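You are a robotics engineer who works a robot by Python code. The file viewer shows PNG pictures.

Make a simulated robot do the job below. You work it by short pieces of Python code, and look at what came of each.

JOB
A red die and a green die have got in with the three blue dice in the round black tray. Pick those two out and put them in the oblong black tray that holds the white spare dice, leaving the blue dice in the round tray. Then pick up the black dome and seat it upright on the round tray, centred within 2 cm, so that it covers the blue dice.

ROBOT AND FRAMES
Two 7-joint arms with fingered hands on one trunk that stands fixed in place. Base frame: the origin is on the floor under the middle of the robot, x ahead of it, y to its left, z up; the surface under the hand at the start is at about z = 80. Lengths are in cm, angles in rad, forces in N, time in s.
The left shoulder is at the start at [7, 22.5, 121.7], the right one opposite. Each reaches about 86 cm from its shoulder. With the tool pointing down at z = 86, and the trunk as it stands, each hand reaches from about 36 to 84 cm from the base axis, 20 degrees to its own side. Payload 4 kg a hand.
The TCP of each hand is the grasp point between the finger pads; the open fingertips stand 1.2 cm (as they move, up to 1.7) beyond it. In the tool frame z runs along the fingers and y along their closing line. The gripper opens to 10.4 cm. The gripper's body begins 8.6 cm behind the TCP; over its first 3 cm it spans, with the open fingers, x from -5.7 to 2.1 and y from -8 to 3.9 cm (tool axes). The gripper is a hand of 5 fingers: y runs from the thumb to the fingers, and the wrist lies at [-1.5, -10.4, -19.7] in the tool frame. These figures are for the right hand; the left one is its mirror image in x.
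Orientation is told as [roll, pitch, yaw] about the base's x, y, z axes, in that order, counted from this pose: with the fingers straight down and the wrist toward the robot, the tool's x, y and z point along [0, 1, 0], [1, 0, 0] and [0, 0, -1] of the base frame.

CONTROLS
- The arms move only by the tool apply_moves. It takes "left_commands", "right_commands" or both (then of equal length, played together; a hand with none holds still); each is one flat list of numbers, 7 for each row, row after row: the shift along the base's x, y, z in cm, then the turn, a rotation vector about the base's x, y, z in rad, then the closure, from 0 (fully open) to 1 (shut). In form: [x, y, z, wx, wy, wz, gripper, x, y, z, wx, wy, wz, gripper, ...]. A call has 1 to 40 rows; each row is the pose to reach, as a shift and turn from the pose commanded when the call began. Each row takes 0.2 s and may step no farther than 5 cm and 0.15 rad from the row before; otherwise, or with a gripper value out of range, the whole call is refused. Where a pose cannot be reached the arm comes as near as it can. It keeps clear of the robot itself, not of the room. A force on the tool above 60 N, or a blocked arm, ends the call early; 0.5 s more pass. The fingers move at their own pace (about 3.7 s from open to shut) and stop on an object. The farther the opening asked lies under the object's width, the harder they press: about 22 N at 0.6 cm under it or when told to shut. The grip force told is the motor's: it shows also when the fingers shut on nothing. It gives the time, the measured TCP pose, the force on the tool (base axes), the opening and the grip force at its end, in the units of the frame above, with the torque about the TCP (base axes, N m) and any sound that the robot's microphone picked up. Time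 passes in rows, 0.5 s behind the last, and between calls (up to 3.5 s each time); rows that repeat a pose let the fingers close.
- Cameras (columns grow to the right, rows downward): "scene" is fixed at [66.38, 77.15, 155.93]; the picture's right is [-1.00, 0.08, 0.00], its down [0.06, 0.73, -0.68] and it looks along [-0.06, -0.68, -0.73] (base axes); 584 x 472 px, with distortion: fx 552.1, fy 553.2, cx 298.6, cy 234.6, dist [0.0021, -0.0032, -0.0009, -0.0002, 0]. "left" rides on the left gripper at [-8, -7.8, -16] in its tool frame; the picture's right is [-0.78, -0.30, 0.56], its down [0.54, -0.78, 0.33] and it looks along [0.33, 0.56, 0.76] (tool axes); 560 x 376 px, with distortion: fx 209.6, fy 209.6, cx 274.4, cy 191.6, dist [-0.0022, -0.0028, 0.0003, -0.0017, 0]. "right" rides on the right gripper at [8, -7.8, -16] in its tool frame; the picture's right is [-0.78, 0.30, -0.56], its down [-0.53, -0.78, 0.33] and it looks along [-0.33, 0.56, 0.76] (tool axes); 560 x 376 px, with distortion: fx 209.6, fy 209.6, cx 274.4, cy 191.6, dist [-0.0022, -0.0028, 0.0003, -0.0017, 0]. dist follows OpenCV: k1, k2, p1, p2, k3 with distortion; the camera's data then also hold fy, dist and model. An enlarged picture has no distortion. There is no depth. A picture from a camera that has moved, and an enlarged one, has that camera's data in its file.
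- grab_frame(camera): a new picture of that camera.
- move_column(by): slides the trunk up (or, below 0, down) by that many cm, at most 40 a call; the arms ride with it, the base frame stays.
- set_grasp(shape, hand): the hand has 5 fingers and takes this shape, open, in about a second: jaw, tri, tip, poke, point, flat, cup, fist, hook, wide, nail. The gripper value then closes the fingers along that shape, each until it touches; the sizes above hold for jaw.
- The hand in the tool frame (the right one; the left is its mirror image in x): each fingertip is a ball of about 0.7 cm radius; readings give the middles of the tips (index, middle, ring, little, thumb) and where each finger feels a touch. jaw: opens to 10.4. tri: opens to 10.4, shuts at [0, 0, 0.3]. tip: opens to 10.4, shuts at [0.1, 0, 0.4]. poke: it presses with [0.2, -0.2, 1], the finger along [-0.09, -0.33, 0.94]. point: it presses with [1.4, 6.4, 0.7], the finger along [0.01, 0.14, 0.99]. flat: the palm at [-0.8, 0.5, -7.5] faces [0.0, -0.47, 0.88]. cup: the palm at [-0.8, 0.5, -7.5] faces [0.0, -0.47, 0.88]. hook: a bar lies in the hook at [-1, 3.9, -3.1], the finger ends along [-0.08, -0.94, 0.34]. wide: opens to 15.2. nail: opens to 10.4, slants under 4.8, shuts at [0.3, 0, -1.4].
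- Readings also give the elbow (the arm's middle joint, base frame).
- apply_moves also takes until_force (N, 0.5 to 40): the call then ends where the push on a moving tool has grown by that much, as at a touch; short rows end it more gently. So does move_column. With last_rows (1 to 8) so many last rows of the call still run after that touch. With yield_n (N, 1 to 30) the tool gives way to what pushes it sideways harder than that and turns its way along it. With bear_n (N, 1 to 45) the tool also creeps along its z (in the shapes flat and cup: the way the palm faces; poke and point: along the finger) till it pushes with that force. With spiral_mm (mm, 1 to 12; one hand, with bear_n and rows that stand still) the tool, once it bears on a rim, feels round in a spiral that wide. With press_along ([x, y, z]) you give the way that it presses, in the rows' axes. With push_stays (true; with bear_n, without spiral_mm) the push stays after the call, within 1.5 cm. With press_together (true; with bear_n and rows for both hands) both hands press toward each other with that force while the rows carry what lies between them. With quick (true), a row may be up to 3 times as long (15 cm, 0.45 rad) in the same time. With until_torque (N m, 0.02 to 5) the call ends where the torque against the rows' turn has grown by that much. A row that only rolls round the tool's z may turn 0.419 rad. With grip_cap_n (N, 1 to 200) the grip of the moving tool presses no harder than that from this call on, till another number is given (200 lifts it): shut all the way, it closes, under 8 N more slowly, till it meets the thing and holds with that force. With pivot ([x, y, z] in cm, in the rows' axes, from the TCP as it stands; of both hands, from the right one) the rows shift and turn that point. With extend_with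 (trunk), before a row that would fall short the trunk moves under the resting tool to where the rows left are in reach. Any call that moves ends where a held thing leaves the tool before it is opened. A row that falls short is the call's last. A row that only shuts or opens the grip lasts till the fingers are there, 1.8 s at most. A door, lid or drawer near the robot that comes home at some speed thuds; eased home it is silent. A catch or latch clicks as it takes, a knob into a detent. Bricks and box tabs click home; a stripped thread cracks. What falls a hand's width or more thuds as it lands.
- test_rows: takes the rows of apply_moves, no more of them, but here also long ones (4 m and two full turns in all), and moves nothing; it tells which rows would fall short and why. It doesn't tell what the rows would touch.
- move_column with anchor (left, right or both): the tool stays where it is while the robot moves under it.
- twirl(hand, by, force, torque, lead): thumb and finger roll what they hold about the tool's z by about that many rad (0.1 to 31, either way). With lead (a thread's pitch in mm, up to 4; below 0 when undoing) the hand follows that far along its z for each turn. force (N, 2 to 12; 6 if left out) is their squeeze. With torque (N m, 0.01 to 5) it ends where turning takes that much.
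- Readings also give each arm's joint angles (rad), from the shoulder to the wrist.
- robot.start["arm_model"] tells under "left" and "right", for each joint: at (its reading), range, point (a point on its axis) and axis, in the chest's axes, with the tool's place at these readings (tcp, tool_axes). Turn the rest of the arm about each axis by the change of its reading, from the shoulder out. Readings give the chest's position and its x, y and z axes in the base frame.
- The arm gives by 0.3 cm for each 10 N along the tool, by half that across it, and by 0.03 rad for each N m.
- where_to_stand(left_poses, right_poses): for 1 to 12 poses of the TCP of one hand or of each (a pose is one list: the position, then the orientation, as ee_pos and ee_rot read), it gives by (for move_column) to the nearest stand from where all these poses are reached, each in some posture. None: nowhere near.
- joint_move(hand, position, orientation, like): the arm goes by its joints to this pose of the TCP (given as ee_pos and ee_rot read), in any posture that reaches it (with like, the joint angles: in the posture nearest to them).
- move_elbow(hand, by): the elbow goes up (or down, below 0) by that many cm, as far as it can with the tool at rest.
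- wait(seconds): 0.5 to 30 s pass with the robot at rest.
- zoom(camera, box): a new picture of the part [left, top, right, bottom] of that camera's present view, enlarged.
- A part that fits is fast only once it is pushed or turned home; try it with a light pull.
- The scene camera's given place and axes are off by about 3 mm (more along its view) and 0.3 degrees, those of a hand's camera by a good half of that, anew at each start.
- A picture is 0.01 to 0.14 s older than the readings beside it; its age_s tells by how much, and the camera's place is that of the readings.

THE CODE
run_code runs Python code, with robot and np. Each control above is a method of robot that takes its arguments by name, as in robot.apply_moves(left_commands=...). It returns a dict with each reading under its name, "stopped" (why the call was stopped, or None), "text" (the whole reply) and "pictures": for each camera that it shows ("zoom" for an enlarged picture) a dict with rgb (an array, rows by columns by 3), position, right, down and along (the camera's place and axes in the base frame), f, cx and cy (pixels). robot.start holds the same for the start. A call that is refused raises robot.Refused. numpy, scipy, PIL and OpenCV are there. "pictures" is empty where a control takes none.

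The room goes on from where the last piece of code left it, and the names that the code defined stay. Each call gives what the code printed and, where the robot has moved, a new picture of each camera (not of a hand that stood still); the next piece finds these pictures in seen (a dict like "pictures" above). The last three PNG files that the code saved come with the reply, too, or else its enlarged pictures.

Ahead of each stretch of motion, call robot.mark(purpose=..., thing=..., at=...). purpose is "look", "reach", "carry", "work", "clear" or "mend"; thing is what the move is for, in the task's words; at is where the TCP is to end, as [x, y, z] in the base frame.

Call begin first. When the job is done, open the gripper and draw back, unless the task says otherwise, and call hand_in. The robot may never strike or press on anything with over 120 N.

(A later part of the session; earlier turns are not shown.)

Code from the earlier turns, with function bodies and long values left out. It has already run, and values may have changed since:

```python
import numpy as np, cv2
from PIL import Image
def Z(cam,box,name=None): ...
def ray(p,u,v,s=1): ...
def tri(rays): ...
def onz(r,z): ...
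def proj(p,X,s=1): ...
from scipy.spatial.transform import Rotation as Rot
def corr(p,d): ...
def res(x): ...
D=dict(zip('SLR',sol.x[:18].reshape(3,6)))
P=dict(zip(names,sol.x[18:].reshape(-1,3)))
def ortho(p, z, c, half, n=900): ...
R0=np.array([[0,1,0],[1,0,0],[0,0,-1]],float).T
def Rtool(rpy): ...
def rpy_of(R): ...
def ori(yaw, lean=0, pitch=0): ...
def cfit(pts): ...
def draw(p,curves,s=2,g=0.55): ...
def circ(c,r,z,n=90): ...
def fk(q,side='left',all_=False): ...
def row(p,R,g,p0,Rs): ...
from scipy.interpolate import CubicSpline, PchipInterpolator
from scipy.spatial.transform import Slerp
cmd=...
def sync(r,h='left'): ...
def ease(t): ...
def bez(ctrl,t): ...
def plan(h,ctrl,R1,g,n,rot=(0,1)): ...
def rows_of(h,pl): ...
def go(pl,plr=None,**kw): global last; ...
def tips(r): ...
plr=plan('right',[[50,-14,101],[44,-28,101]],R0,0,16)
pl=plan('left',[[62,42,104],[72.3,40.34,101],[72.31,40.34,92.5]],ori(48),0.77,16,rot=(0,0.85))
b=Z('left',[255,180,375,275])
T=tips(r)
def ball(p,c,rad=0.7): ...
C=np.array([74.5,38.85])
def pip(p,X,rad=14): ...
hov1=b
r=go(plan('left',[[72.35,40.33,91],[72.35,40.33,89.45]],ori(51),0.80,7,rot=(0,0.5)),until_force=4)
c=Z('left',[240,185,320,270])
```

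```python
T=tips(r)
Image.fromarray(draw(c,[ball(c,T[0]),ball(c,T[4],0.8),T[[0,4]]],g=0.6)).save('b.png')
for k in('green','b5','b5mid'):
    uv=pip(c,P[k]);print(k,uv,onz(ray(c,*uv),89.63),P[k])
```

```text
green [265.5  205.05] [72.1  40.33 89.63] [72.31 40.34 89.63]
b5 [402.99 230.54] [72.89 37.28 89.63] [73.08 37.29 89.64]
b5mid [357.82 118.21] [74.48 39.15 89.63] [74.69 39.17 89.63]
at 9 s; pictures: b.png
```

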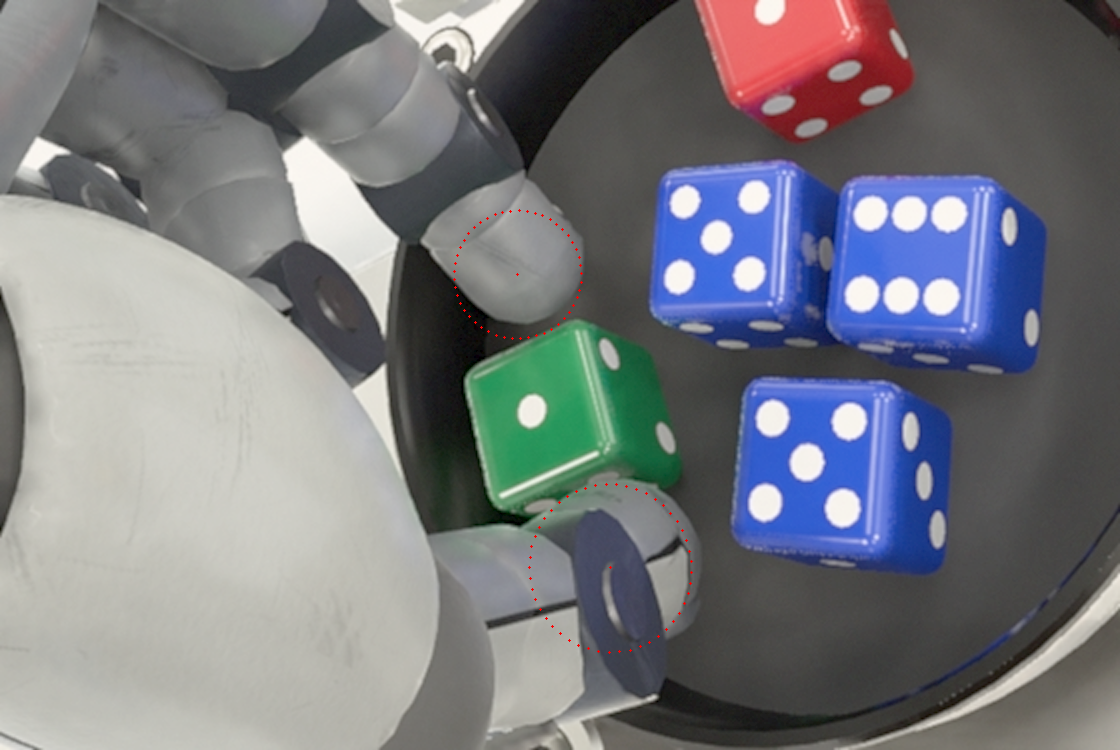

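```python
pg=np.array([72.31,40.30,89.28])
r=go([(pg,ori(51),0.8)]+[(pg,ori(51),1.0)]*3,grip_cap_n=7)
print(tips(r))
c=Z('left',[240,185,320,270]);Image.fromarray(draw(c,[],g=0.6)).save('b.png')
```

```text
t: 10.8
left_ee_pos: [72.19, 40.18, 89.36]
left_ee_rot: [0.001, 0.005, 0.889]
left_contact_force: [0.1, 0.3, 0.1]
left_mean force: [-0.03, 0.14, -0.04]
left_torque: [-0.02, -0.01, 0.04]
left_grip_width: 1.45
left_grip_force: 7.1
left_shape: tip
left_fingertips: [[0.03, 1.42, 0.38], [0.79, -0.26, -5.5], [2.49, -0.57, -6.26], [3.66, -0.68, -6.78], [-0.09, -1.32, 0.13]]
left_touch: [[0.03, 0.92, 0.39], -, -, -, [0.03, -0.7, 0.36]]
left_joint angles: [1.213, 0.524, -0.737, 0.97, 0.358, -1.555, 1.012]
left_elbow: [35.01, 37.85, 100.61]
left joints allow a turn about the tool's z of: [1.571, -0.524]
trunk travel left (down, up): [-59.2, 34.8]
chest position: [-0.07, -0.1, 109.68]
chest axes: [[1.0, 0.0, -0.0001], [0.0, 1.0, 0.0001], [0.0001, -0.0001, 1.0]]
[[73.06 41.3  88.97]
 [71.43 40.49 94.86]
 [69.92 41.33 95.63]
 [68.95 41.98 96.15]
 [71.43 39.1  89.24]]
at 11 s; pictures: scene, left, b.png
```

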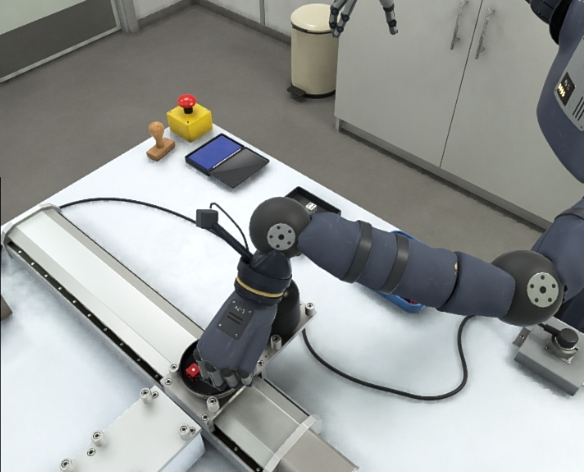

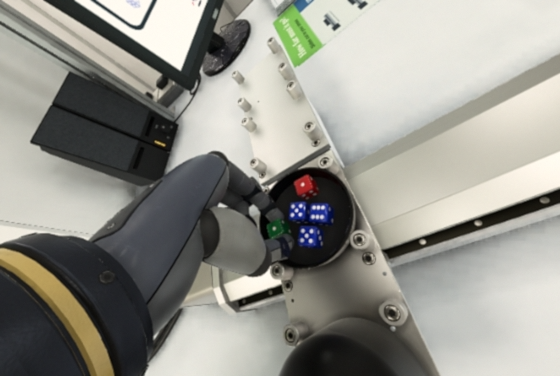

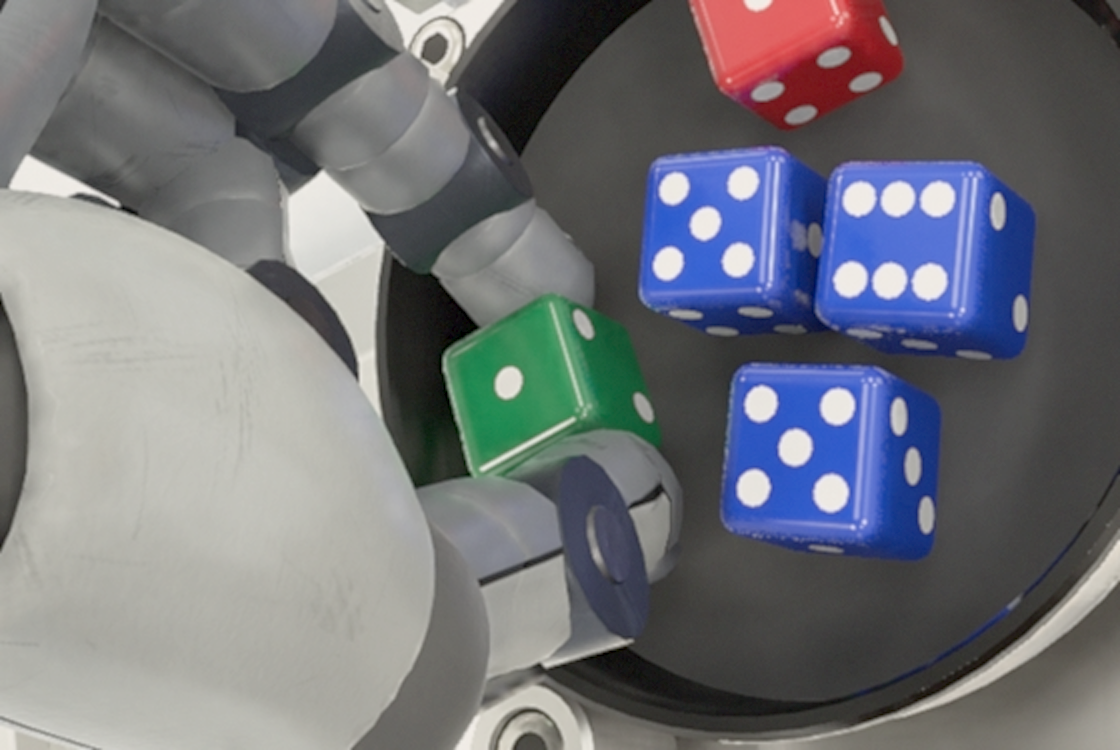

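```python
def spl(pts,R1,g,n,rot=(0,1),h='left'):
    p0,Rs=cmd[h];Q=np.array([p0]+[np.array(x,float) for x in pts]);s=np.r_[0,np.cumsum(np.linalg.norm(np.diff(Q,axis=0),axis=1))]
    f=PchipInterpolator(s,Q);sl=Slerp([0,1],Rot.from_matrix([Rs,R1]));out=[]
    for i in range(1,n+1):
        t=i/n;tr=np.clip((t-rot[0])/(rot[1]-rot[0]),0,1);tr=0.5*tr+0.5*ease(tr)
        out.append((f((0.3*t+0.7*ease(t))*s[-1]),sl(tr).as_matrix(),g(t) if callable(g) else g))
    return out
pl=spl([[72.3,40.3,92.5],[71.3,37.3,98],[68.3,30,99.8],[63,17,96],[58.6,8,88.5],[58.2,7.0,85]],ori(45),1.0,20,rot=(0.25,0.9))
print(np.array([p[0] for p in pl]))
t=robot.test_rows(left_commands=rows_of('left',pl))['text'];print(t)
if t.startswith('every'):
    robot.mark(purpose='carry',thing='green die',at=[58.2,7.0,81.65])
    r=go(pl)
    c=Z('left',[220,170,360,290]);Image.fromarray(draw(c,[circ(P[k],0.1,P[k][2],12) for k in('w2','w5','w6')]+[circ([58.14,7.01],0.8,80.33,30)],g=0.7)).save('b.png')
```

```text
[[72.31 40.3  90.29]
 [72.3  40.3  91.72]
 [72.26 40.18 93.5 ]
 [71.96 39.27 95.74]
 [71.44 37.71 97.71]
 [70.7  35.73 98.72]
 [69.53 32.94 99.49]
 [68.28 29.94 99.8 ]
 [67.1  27.01 99.52]
 [65.9  23.99 98.78]
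 [64.72 21.03 97.75]
 [63.56 18.26 96.57]
 [62.41 15.73 95.37]
 [61.2  13.25 93.9 ]
 [60.09 11.06 92.25]
 [59.23  9.36 90.55]
 [58.7   8.23 88.94]
 [58.42  7.58 87.42]
 [58.27  7.19 86.01]
 [58.2   7.   85.  ]]
every row is in reach
left fingertips at the last pose, as now bent (base frame): [[59.1, 8.0, 84.6], [57.3, 7.4, 90.5], [55.9, 8.4, 91.3], [55.0, 9.2, 91.8], [57.2, 6.1, 84.8]]
t: 15.2
left_ee_pos: [58.01, 7.07, 84.91]
left_ee_rot: [-0.003, 0.0, 0.789]
left_contact_force: [-0.8, -0.5, -0.5]
left_torque: [-0.02, -0.01, -0.04]
left_grip_width: 1.4
left_grip_force: 6.5
left_shape: tip
left_fingertips: [[0.03, 1.42, 0.38], [0.77, -0.23, -5.89], [2.54, -0.58, -6.64], [3.69, -0.5, -7.05], [0.09, -1.32, 0.36]]
left_touch: [[-0.03, 0.89, 0.49], -, -, -, [0.04, -0.67, 0.31]]
left_joint angles: [1.48, 0.284, -1.604, 1.571, 0.909, -1.817, 2.025]
left_elbow: [38.98, 30.07, 106.46]
left joints allow a turn about the tool's z of: [3.84, -1.571]
trunk travel left (down, up): [-59.2, 34.8]
chest position: [-0.07, -0.1, 109.62]
chest axes: [[1.0, 0.0, -0.0002], [0.0, 1.0, 0.0001], [0.0002, -0.0001, 1.0]]
at 15 s; pictures: scene, left, b.png
```

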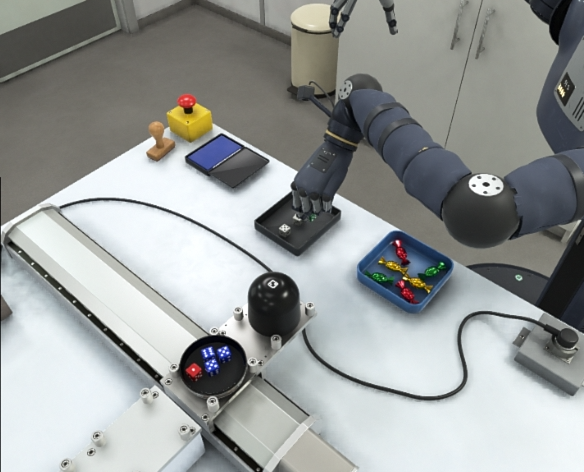

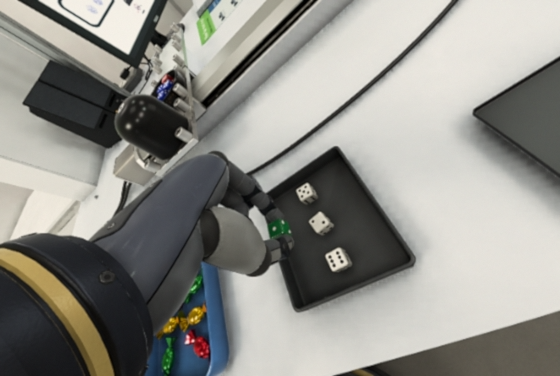

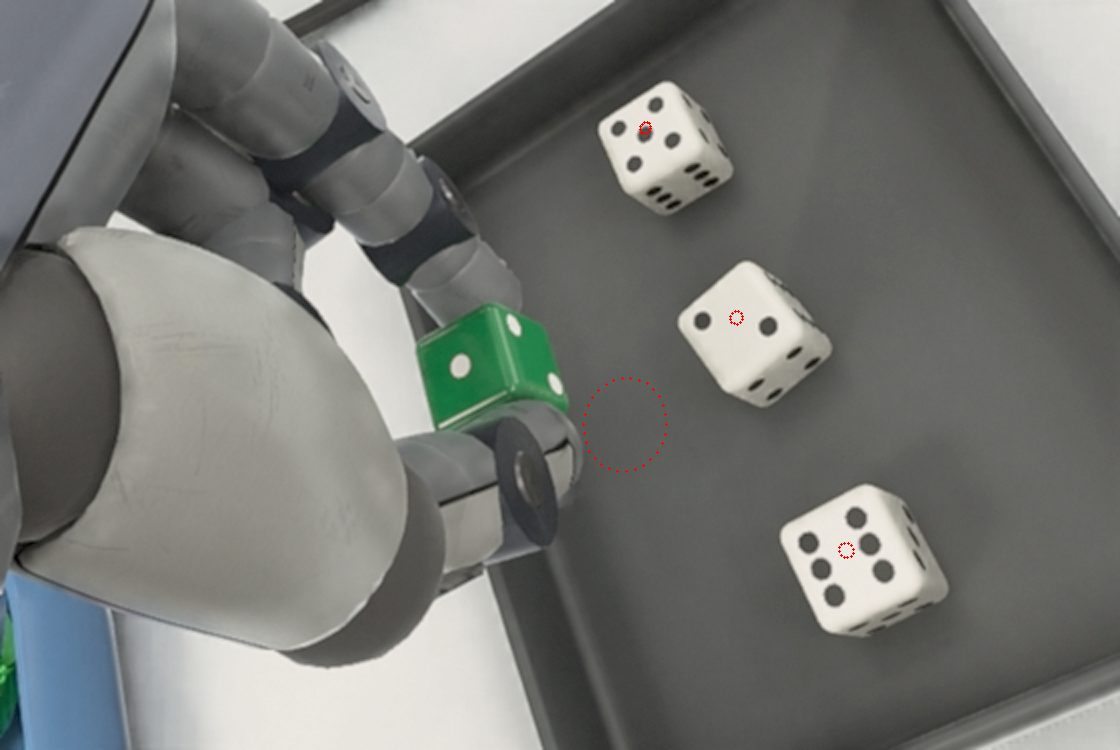

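```python
r=go(plan('left',[[58.25,6.95,81.6]],ori(45),1.0,6),until_force=3)
robot.mark(purpose='clear',thing='green die',at=[58.25,6.95,81.6])
r=go([(cmd['left'][0],cmd['left'][1],0.77)])
c=Z('left',[220,170,360,290]);Image.fromarray(draw(c,[],g=0.7)).save('b.png')
s=Z('scene',[165,325,262,415],'a.png')
```

```text
t: 17.0
left_ee_pos: [58.04, 6.84, 81.7]
left_ee_rot: [-0.003, -0.002, 0.789]
left_contact_force: [0.6, -0.6, 0.9]
left_torque: [0.01, -0.01, -0.01]
left_grip_width: 1.4
left_grip_force: 7.0
left_shape: tip
left_fingertips: [[0.03, 1.42, 0.38], [0.77, -0.23, -5.89], [2.54, -0.58, -6.64], [3.69, -0.5, -7.05], [0.09, -1.32, 0.36]]
left_touch: [[0.04, 0.88, 0.43], -, -, -, [0.01, -0.68, 0.34]]
left_joint angles: [1.424, 0.276, -1.63, 1.545, 0.859, -1.775, 2.042]
left_elbow: [38.88, 29.85, 104.37]
left joints allow a turn about the tool's z of: [3.665, -1.571]
trunk travel left (down, up): [-59.2, 34.8]
chest position: [-0.08, -0.1, 109.62]
chest axes: [[1.0, 0.0, -0.0001], [0.0, 1.0, 0.0001], [0.0001, -0.0001, 1.0]]
t: 18.1
left_ee_pos: [58.01, 6.84, 81.68]
left_ee_rot: [-0.003, 0.0, 0.789]
left_contact_force: [-0.3, -0.9, 0.8]
left_mean force: [0.35, -0.05, 0.92]
left_torque: [0.03, 0.02, -0.04]
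left_grip_width: 2.44
left_grip_force: 0.1
left_shape: tip
left_fingertips: [[-0.03, 1.9, 0.4], [0.77, -0.23, -5.89], [2.54, -0.58, -6.64], [3.69, -0.5, -7.05], [-0.03, -1.78, 0.31]]
left_touch: [[-0.31, 2.1, 1.2], -, -, -, -]
left_joint angles: [1.422, 0.276, -1.63, 1.546, 0.859, -1.775, 2.042]
left_elbow: [38.88, 29.85, 104.37]
left joints allow a turn about the tool's z of: [3.665, -1.571]
trunk travel left (down, up): [-59.2, 34.8]
chest position: [0.03, -0.15, 109.74]
chest axes: [[1.0, 0.0, -0.0001], [0.0, 1.0, 0.0002], [0.0001, -0.0002, 1.0]]
at 18 s; pictures: scene, left, b.png, a.png
```

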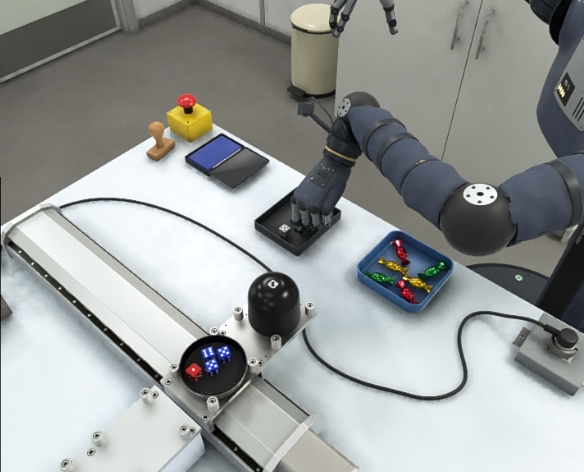

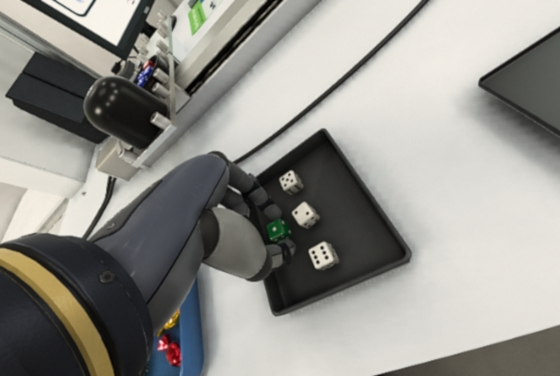

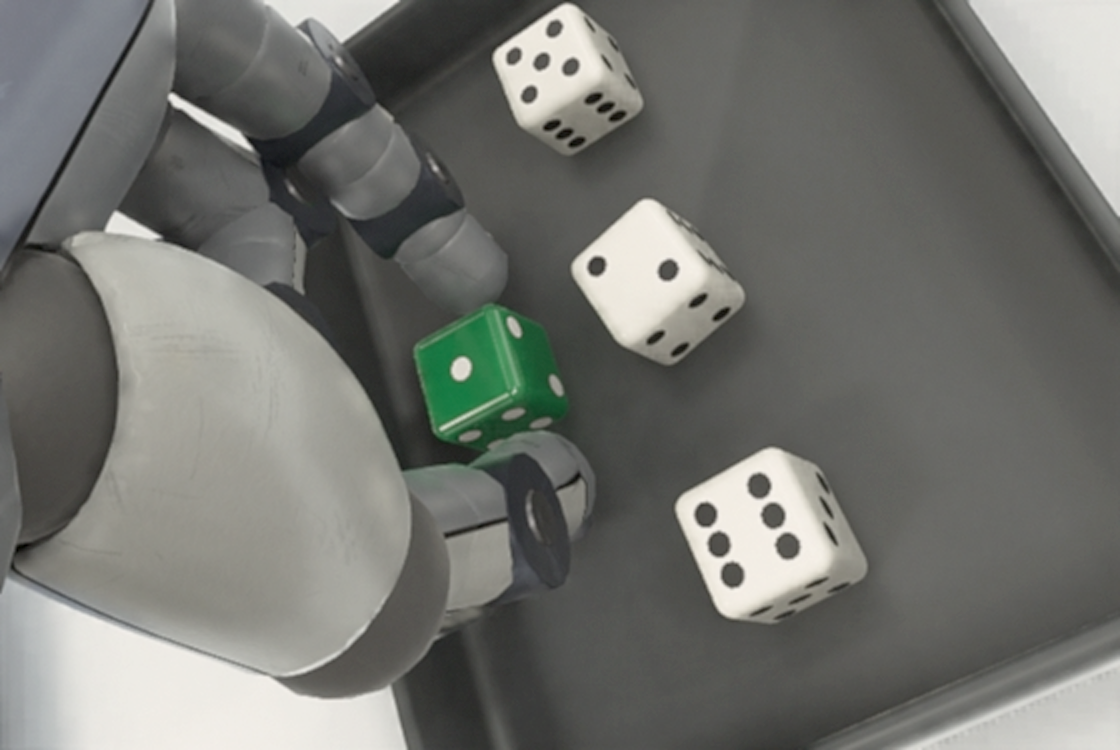

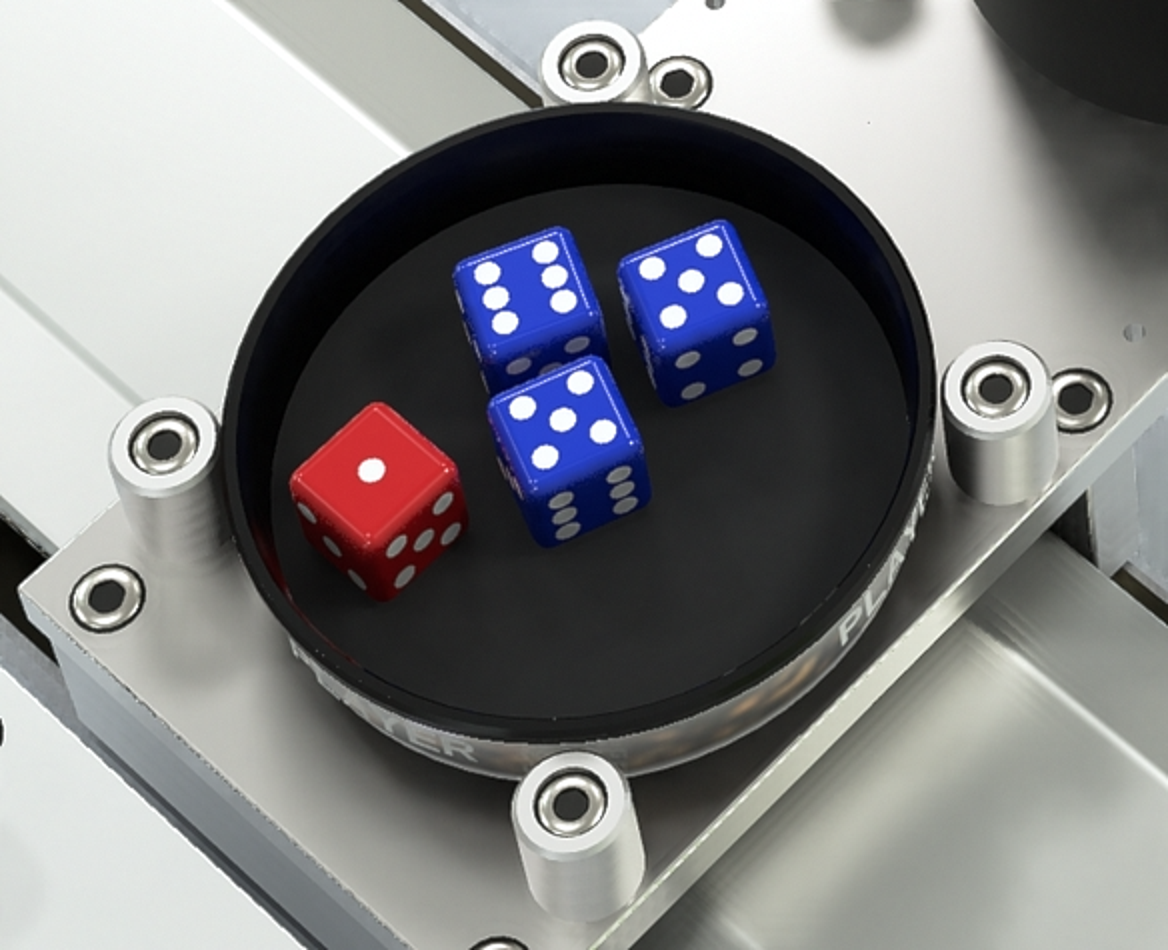

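```python
Rr=ori(-55,27)
pr=np.array([77.06,39.71,89.0])-0.38*Rr[:,2]
pl=spl([[58.25,6.95,85],[61,12,92],[69,26,99],[74.8,36,97.5],[pr[0]-0.2,pr[1]-0.4,94.3],[pr[0],pr[1],92.2]],Rr,lambda t:0.77 if t<0.3 else 0.80,23,rot=(0.15,0.95))
t=robot.test_rows(left_commands=rows_of('left',pl+[(pr,Rr,0.8)]))['text'];print(t,pr)
print(np.array([np.r_[p[0],p[0]+p[1]@[-8,-7.8,-16]] for p in pl]))
if t.startswith('every'):
    robot.mark(purpose='reach',thing='red die',at=list(map(float,pr)))
    r=go(pl);T=tips(r);print(T)
    c=Z('left',[215,170,345,290]);Image.fromarray(draw(c,[circ(C,4.33,89.4)]+[circ(P[k],0.1,P[k][2],12) for k in P],g=0.6)).save('b.png')
    s=Z('scene',[150,320,262,415],'a.png')
```

```text
every row is in reach
left fingertips at the last pose, as now bent (base frame): [[78.1, 38.2, 89.0], [75.1, 38.8, 94.9], [75.9, 39.6, 96.3], [76.6, 40.1, 97.3], [75.9, 41.2, 89.1]] [76.92 39.61 89.34]
[[ 58.25   6.95  82.47  58.39  -4.22  98.47]
 [ 58.25   6.95  83.68  58.39  -4.22  99.68]
 [ 58.25   6.95  85.09  58.39  -4.22 101.09]
 [ 58.45   7.31  86.66  58.26  -4.   102.57]
 [ 59.01   8.35  88.39  58.09  -3.23 104.08]
 [ 59.86   9.93  90.15  58.05  -1.91 105.56]
 [ 60.84  11.71  91.75  57.98  -0.34 106.84]
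 [ 61.81  13.45  93.19  57.77   1.29 107.91]
 [ 62.94  15.45  94.69  57.62   3.31 109.01]
 [ 64.2   17.66  96.15  57.54   5.69 110.05]
 [ 65.55  20.02  97.43  57.52   8.39 110.89]
 [ 66.95  22.44  98.4   57.57  11.34 111.43]
 [ 68.34  24.85  98.93  57.67  14.45 111.54]
 [ 69.69  27.2   98.97  57.83  17.65 111.18]
 [ 71.08  29.61  98.79  58.15  21.04 110.64]
 [ 72.43  31.94  98.47  58.59  24.44 110.  ]
 [ 73.65  34.04  98.04  59.06  27.65 109.31]
 [ 74.69  35.82  97.56  59.5   30.53 108.61]
 [ 75.63  37.38  96.7   60.    33.14 107.59]
 [ 76.38  38.62  95.4   60.43  35.35 106.16]
 [ 76.74  39.25  94.18  60.59  36.81 104.85]
 [ 76.88  39.52  93.07  60.62  37.65 103.7 ]
 [ 76.92  39.61  92.2   60.66  37.75 102.82]]
t: 23.1
left_ee_pos: [76.81, 39.63, 92.2]
left_ee_rot: [0.47, -0.001, -0.957]
left_contact_force: [0.4, 0.7, -0.1]
left_torque: [0.0, 0.01, 0.0]
left_grip_width: 2.16
left_grip_force: 0.1
left_shape: tip
left_fingertips: [[0.05, 1.72, 0.38], [0.85, -0.41, -4.66], [2.5, -0.7, -5.59], [3.58, -0.91, -6.17], [-0.03, -1.78, 0.31]]
left_joint angles: [1.506, 0.695, -1.347, 0.717, 1.749, -0.944, -1.206]
left_elbow: [33.54, 41.91, 108.13]
left joints allow a turn about the tool's z of: [0.175, -0.524]
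trunk travel left (down, up): [-59.2, 34.8]
chest position: [0.03, -0.11, 109.74]
chest axes: [[1.0, 0.0, -0.0001], [0.0, 1.0, -0.0002], [0.0001, 0.0002, 1.0]]
[[77.98 38.35 91.89]
 [75.47 39.19 96.74]
 [76.16 40.03 98.32]
 [76.61 40.61 99.32]
 [75.88 41.15 91.91]]
at 23 s; pictures: scene, left, b.png, a.png
```

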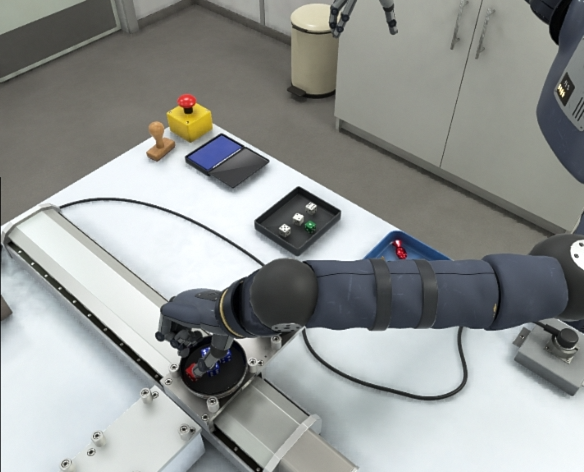

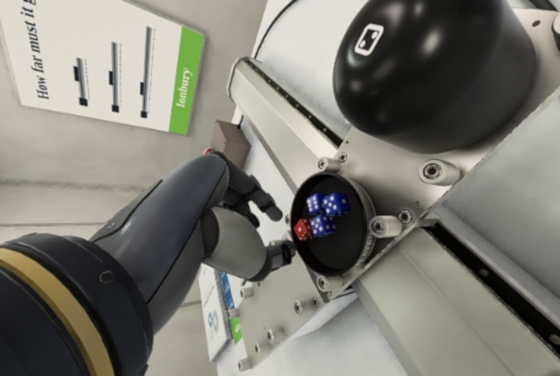

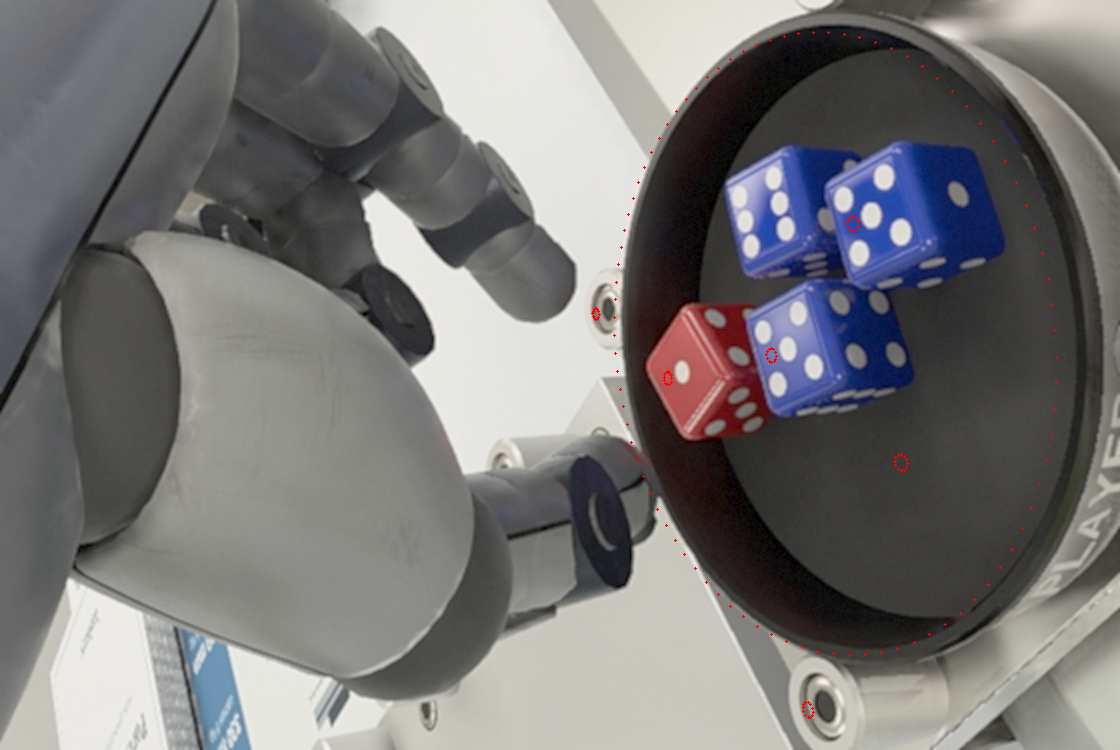

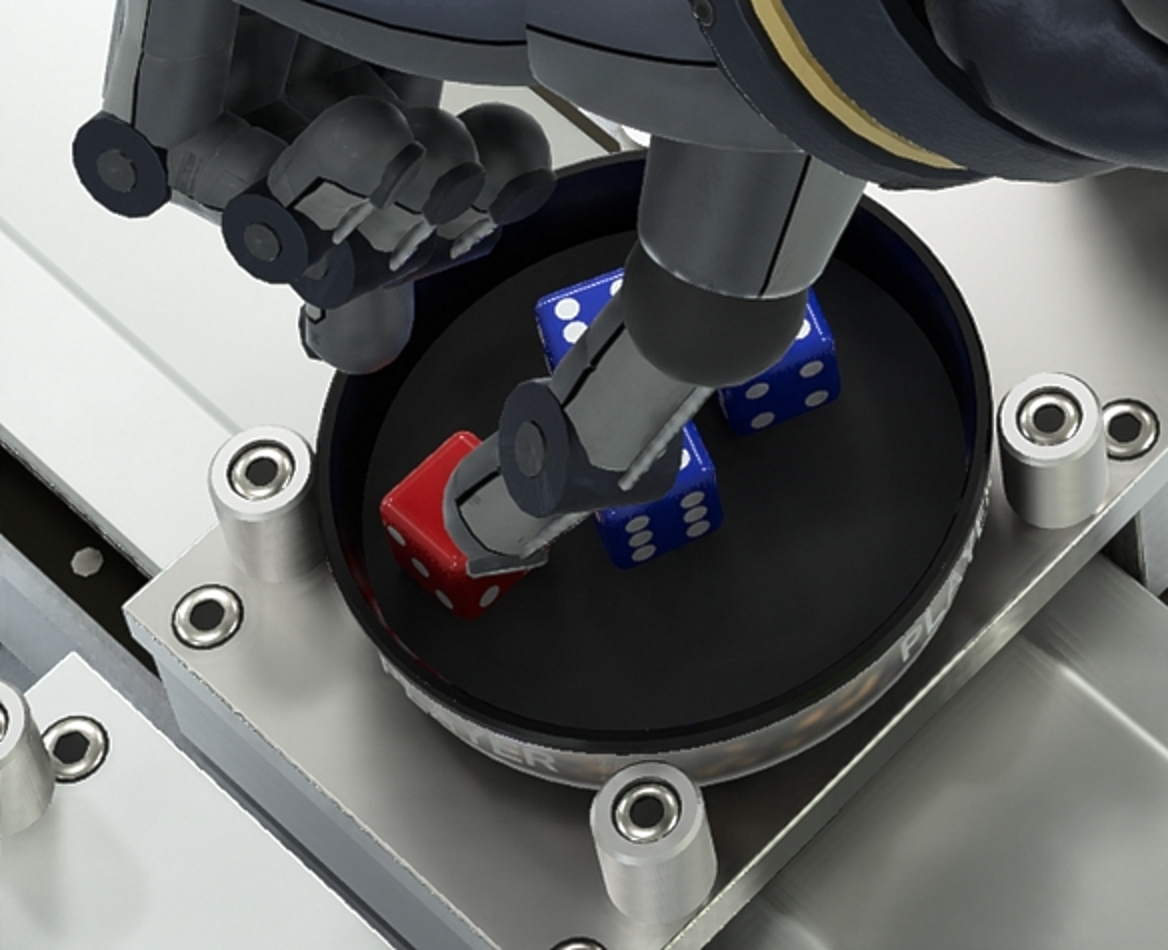

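```python
for k,uv in (('red',(682,371)),('b5',(872,215)),('b5mid',(788,349))):
    print(k,tri([ray(c,*uv,2),ray(hov1,*pip(hov1,P[k]))]),onz(ray(c,*uv,2),89.63),P[k])
sc=corr(s,D['S'])
Image.fromarray(draw(sc,[ball(sc,T[0]),ball(sc,T[4],0.8),T[[0,4]],circ(T[0],0.7,89.63,30),circ(T[4],0.85,89.63,30)],g=0.7)).save('a.png')
hov2=c
```

```text
red (array([76.95, 39.65, 89.48]), [0.06, 0.06]) [76.71 39.57 89.63] [77.06 39.71 89.64]
b5 (array([72.95, 37.24, 89.46]), [0.07, 0.07]) [72.75 37.19 89.63] [73.08 37.29 89.64]
b5mid (array([74.57, 39.13, 89.47]), [0.06, 0.06]) [74.34 39.06 89.63] [74.69 39.17 89.63]
at 23 s; pictures: a.png
```

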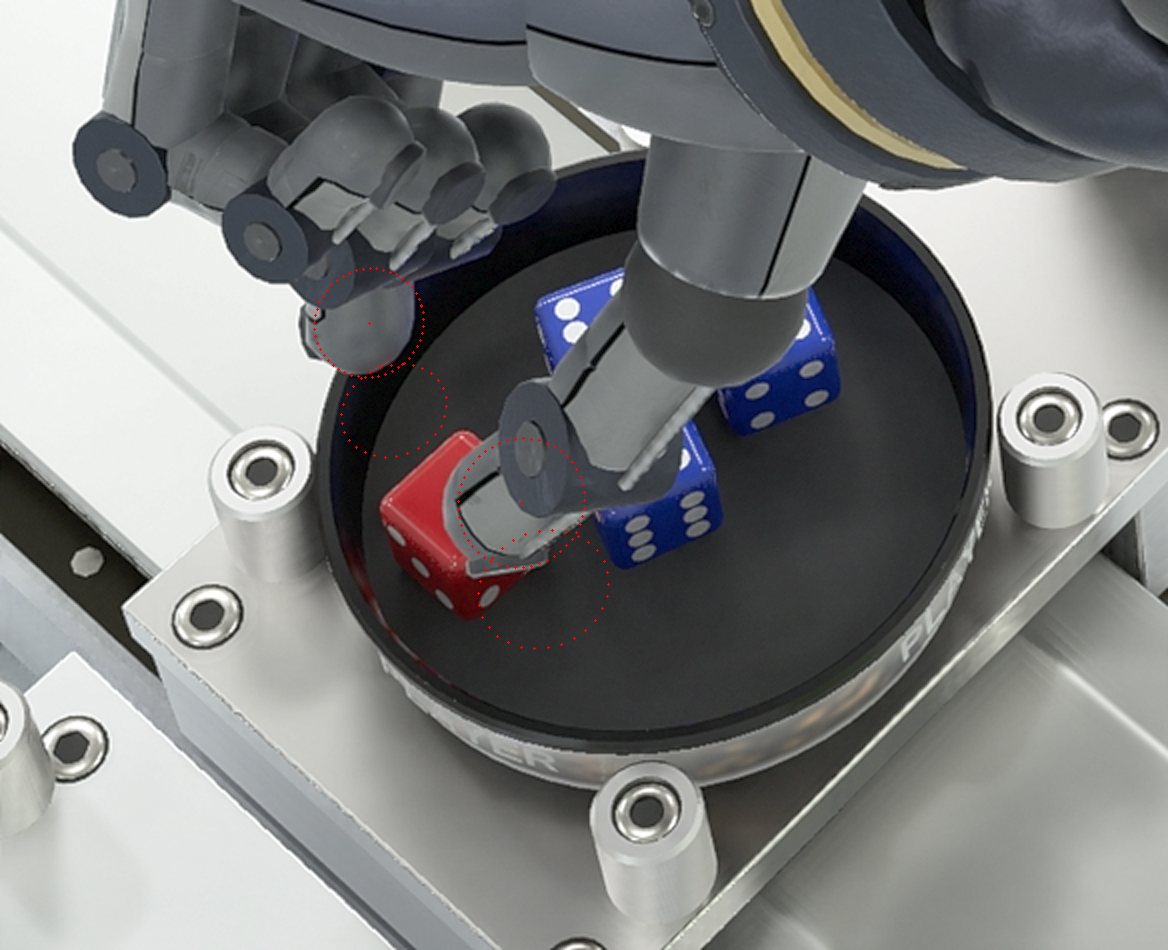

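```python
pr2=pr+[-0.06,-0.04,-0.07]
r=go(plan('left',[pr2],Rr,0.80,6),until_force=4);T=tips(r);print(T)
c=Z('left',[240,185,320,270]);Image.fromarray(draw(c,[],g=0.6)).save('b.png')
s=Z('scene',[150,320,262,415],'a.png')
```

```text
t: 24.9
left_ee_pos: [76.66, 39.54, 89.35]
left_ee_rot: [0.468, -0.001, -0.963]
left_contact_force: [-2.2, 0.1, 1.0]
left_torque: [-0.05, -0.03, -0.04]
left_grip_width: 2.13
left_grip_force: 0.0
left_shape: tip
left_fingertips: [[-0.07, 1.47, 0.41], [0.85, -0.41, -4.66], [2.5, -0.7, -5.59], [3.58, -0.91, -6.17], [-0.03, -1.78, 0.31]]
left_touch: [[0.41, 2.18, 0.46], -, -, -, -]
left_joint angles: [1.449, 0.689, -1.326, 0.709, 1.754, -0.908, -1.241]
left_elbow: [33.36, 42.36, 106.7]
left joints allow a turn about the tool's z of: [0.175, -0.349]
trunk travel left (down, up): [-59.2, 34.8]
chest position: [-0.0, -0.14, 109.74]
chest axes: [[1.0, 0.0002, 0.0002], [-0.0002, 1.0, 0.0001], [-0.0002, -0.0001, 1.0]]
[[77.6  38.4  88.95]
 [75.32 39.11 93.89]
 [76.02 39.95 95.47]
 [76.47 40.53 96.47]
 [75.74 41.07 89.06]]
at 25 s; pictures: scene, left, b.png, a.png
```

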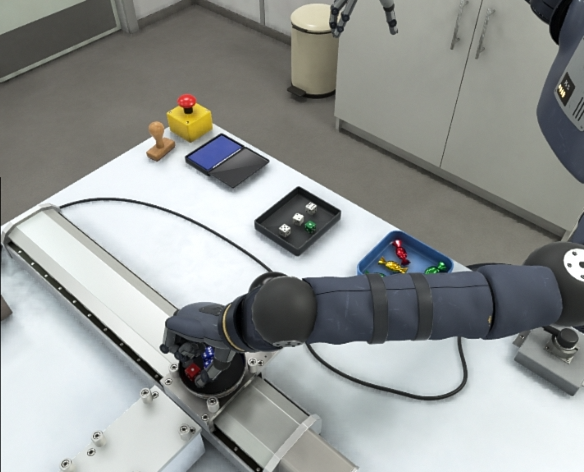

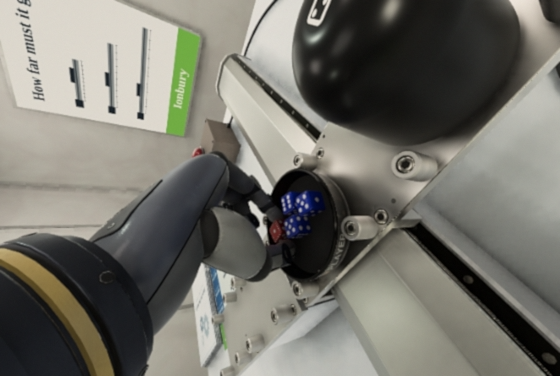

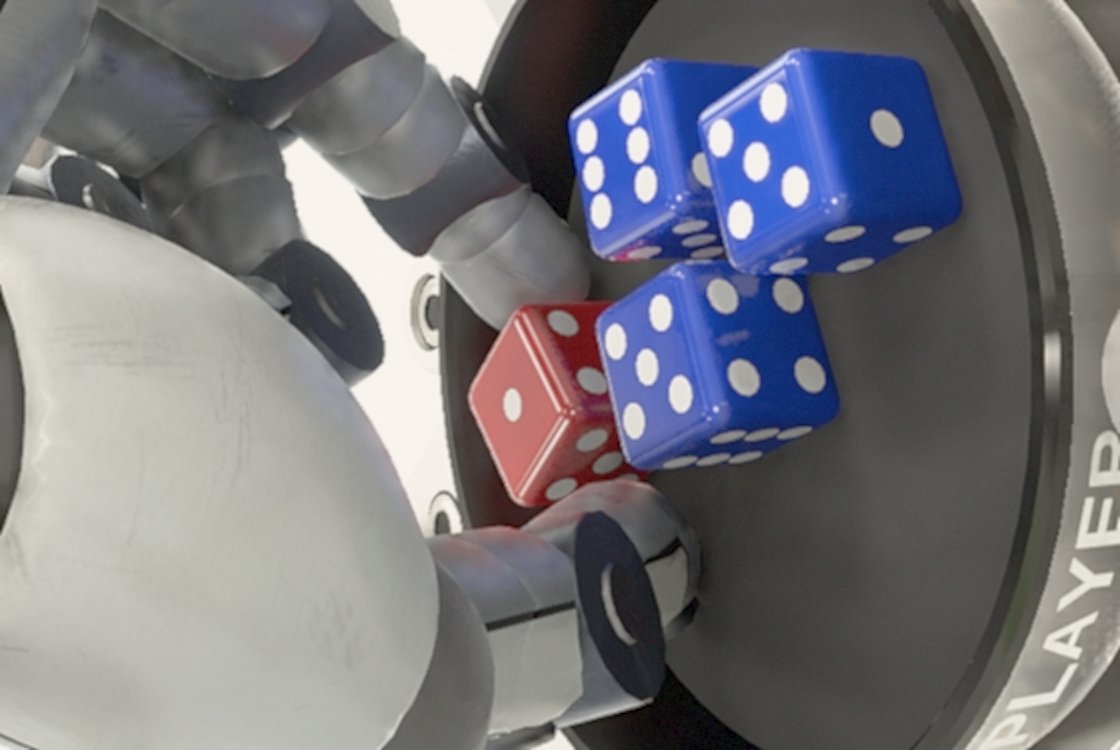

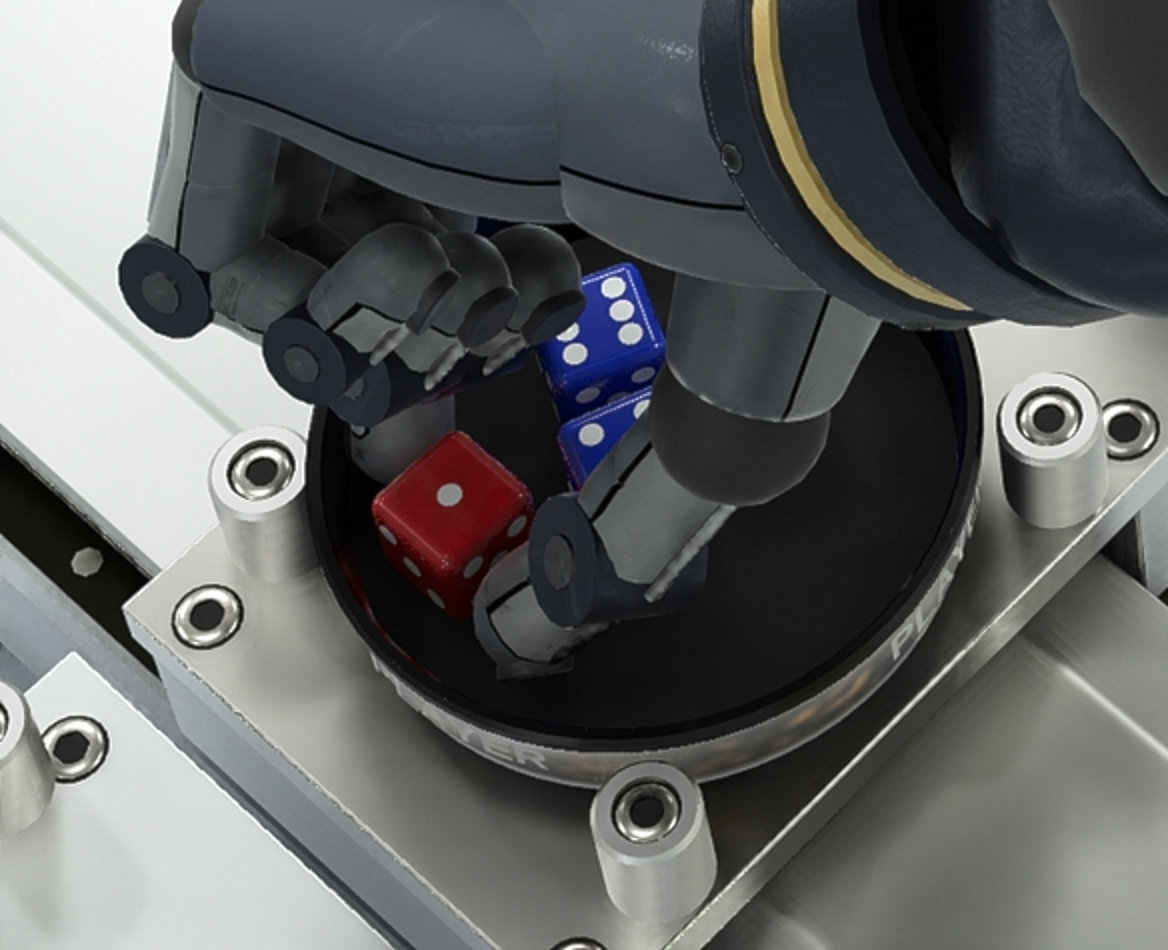

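```python
Rr2=ori(-50,27)
pr3=pr2-0.17*Rr[:,1]+0.04*np.array([0.77,0.64,0])
r=go([((pr2+pr3)/2,ori(-52.5,27),0.8),(pr3,Rr2,1.0)]+[(pr3,Rr2,1.0)]*4,grip_cap_n=7)
print(tips(r))
c=Z('left',[240,185,320,270]);Image.fromarray(draw(c,[],g=0.6)).save('b.png')
s=Z('scene',[150,320,262,415],'a.png')
```

```text
t: 26.6
left_ee_pos: [76.71, 39.77, 89.35]
left_ee_rot: [0.472, -0.002, -0.87]
left_contact_force: [0.1, 0.1, 0.4]
left_mean force: [-0.09, 0.03, 0.29]
left_torque: [0.01, -0.02, -0.01]
left_grip_width: 1.57
left_grip_force: 3.2
left_shape: tip
left_fingertips: [[-0.05, 1.24, 0.31], [0.83, -0.35, -5.29], [2.49, -0.59, -5.99], [3.72, -0.64, -6.64], [-0.03, -1.56, 0.34]]
left_touch: [[-0.06, 0.94, 0.53], -, -, -, [0.12, -0.87, 0.27]]
left_joint angles: [1.475, 0.716, -1.419, 0.78, 1.716, -0.836, -1.072]
left_elbow: [32.91, 42.86, 107.56]
left joints allow a turn about the tool's z of: [0.349, -0.349]
trunk travel left (down, up): [-59.2, 34.8]
chest position: [0.04, -0.14, 109.76]
chest axes: [[1.0, 0.0, -0.0001], [0.0, 1.0, 0.0], [0.0001, 0.0, 1.0]]
[[77.58 38.88 89.05]
 [75.2  38.97 94.44]
 [75.93 39.9  95.82]
 [76.51 40.46 96.95]
 [75.8  41.04 89.03]]
at 27 s; pictures: scene, left, b.png, a.png
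```

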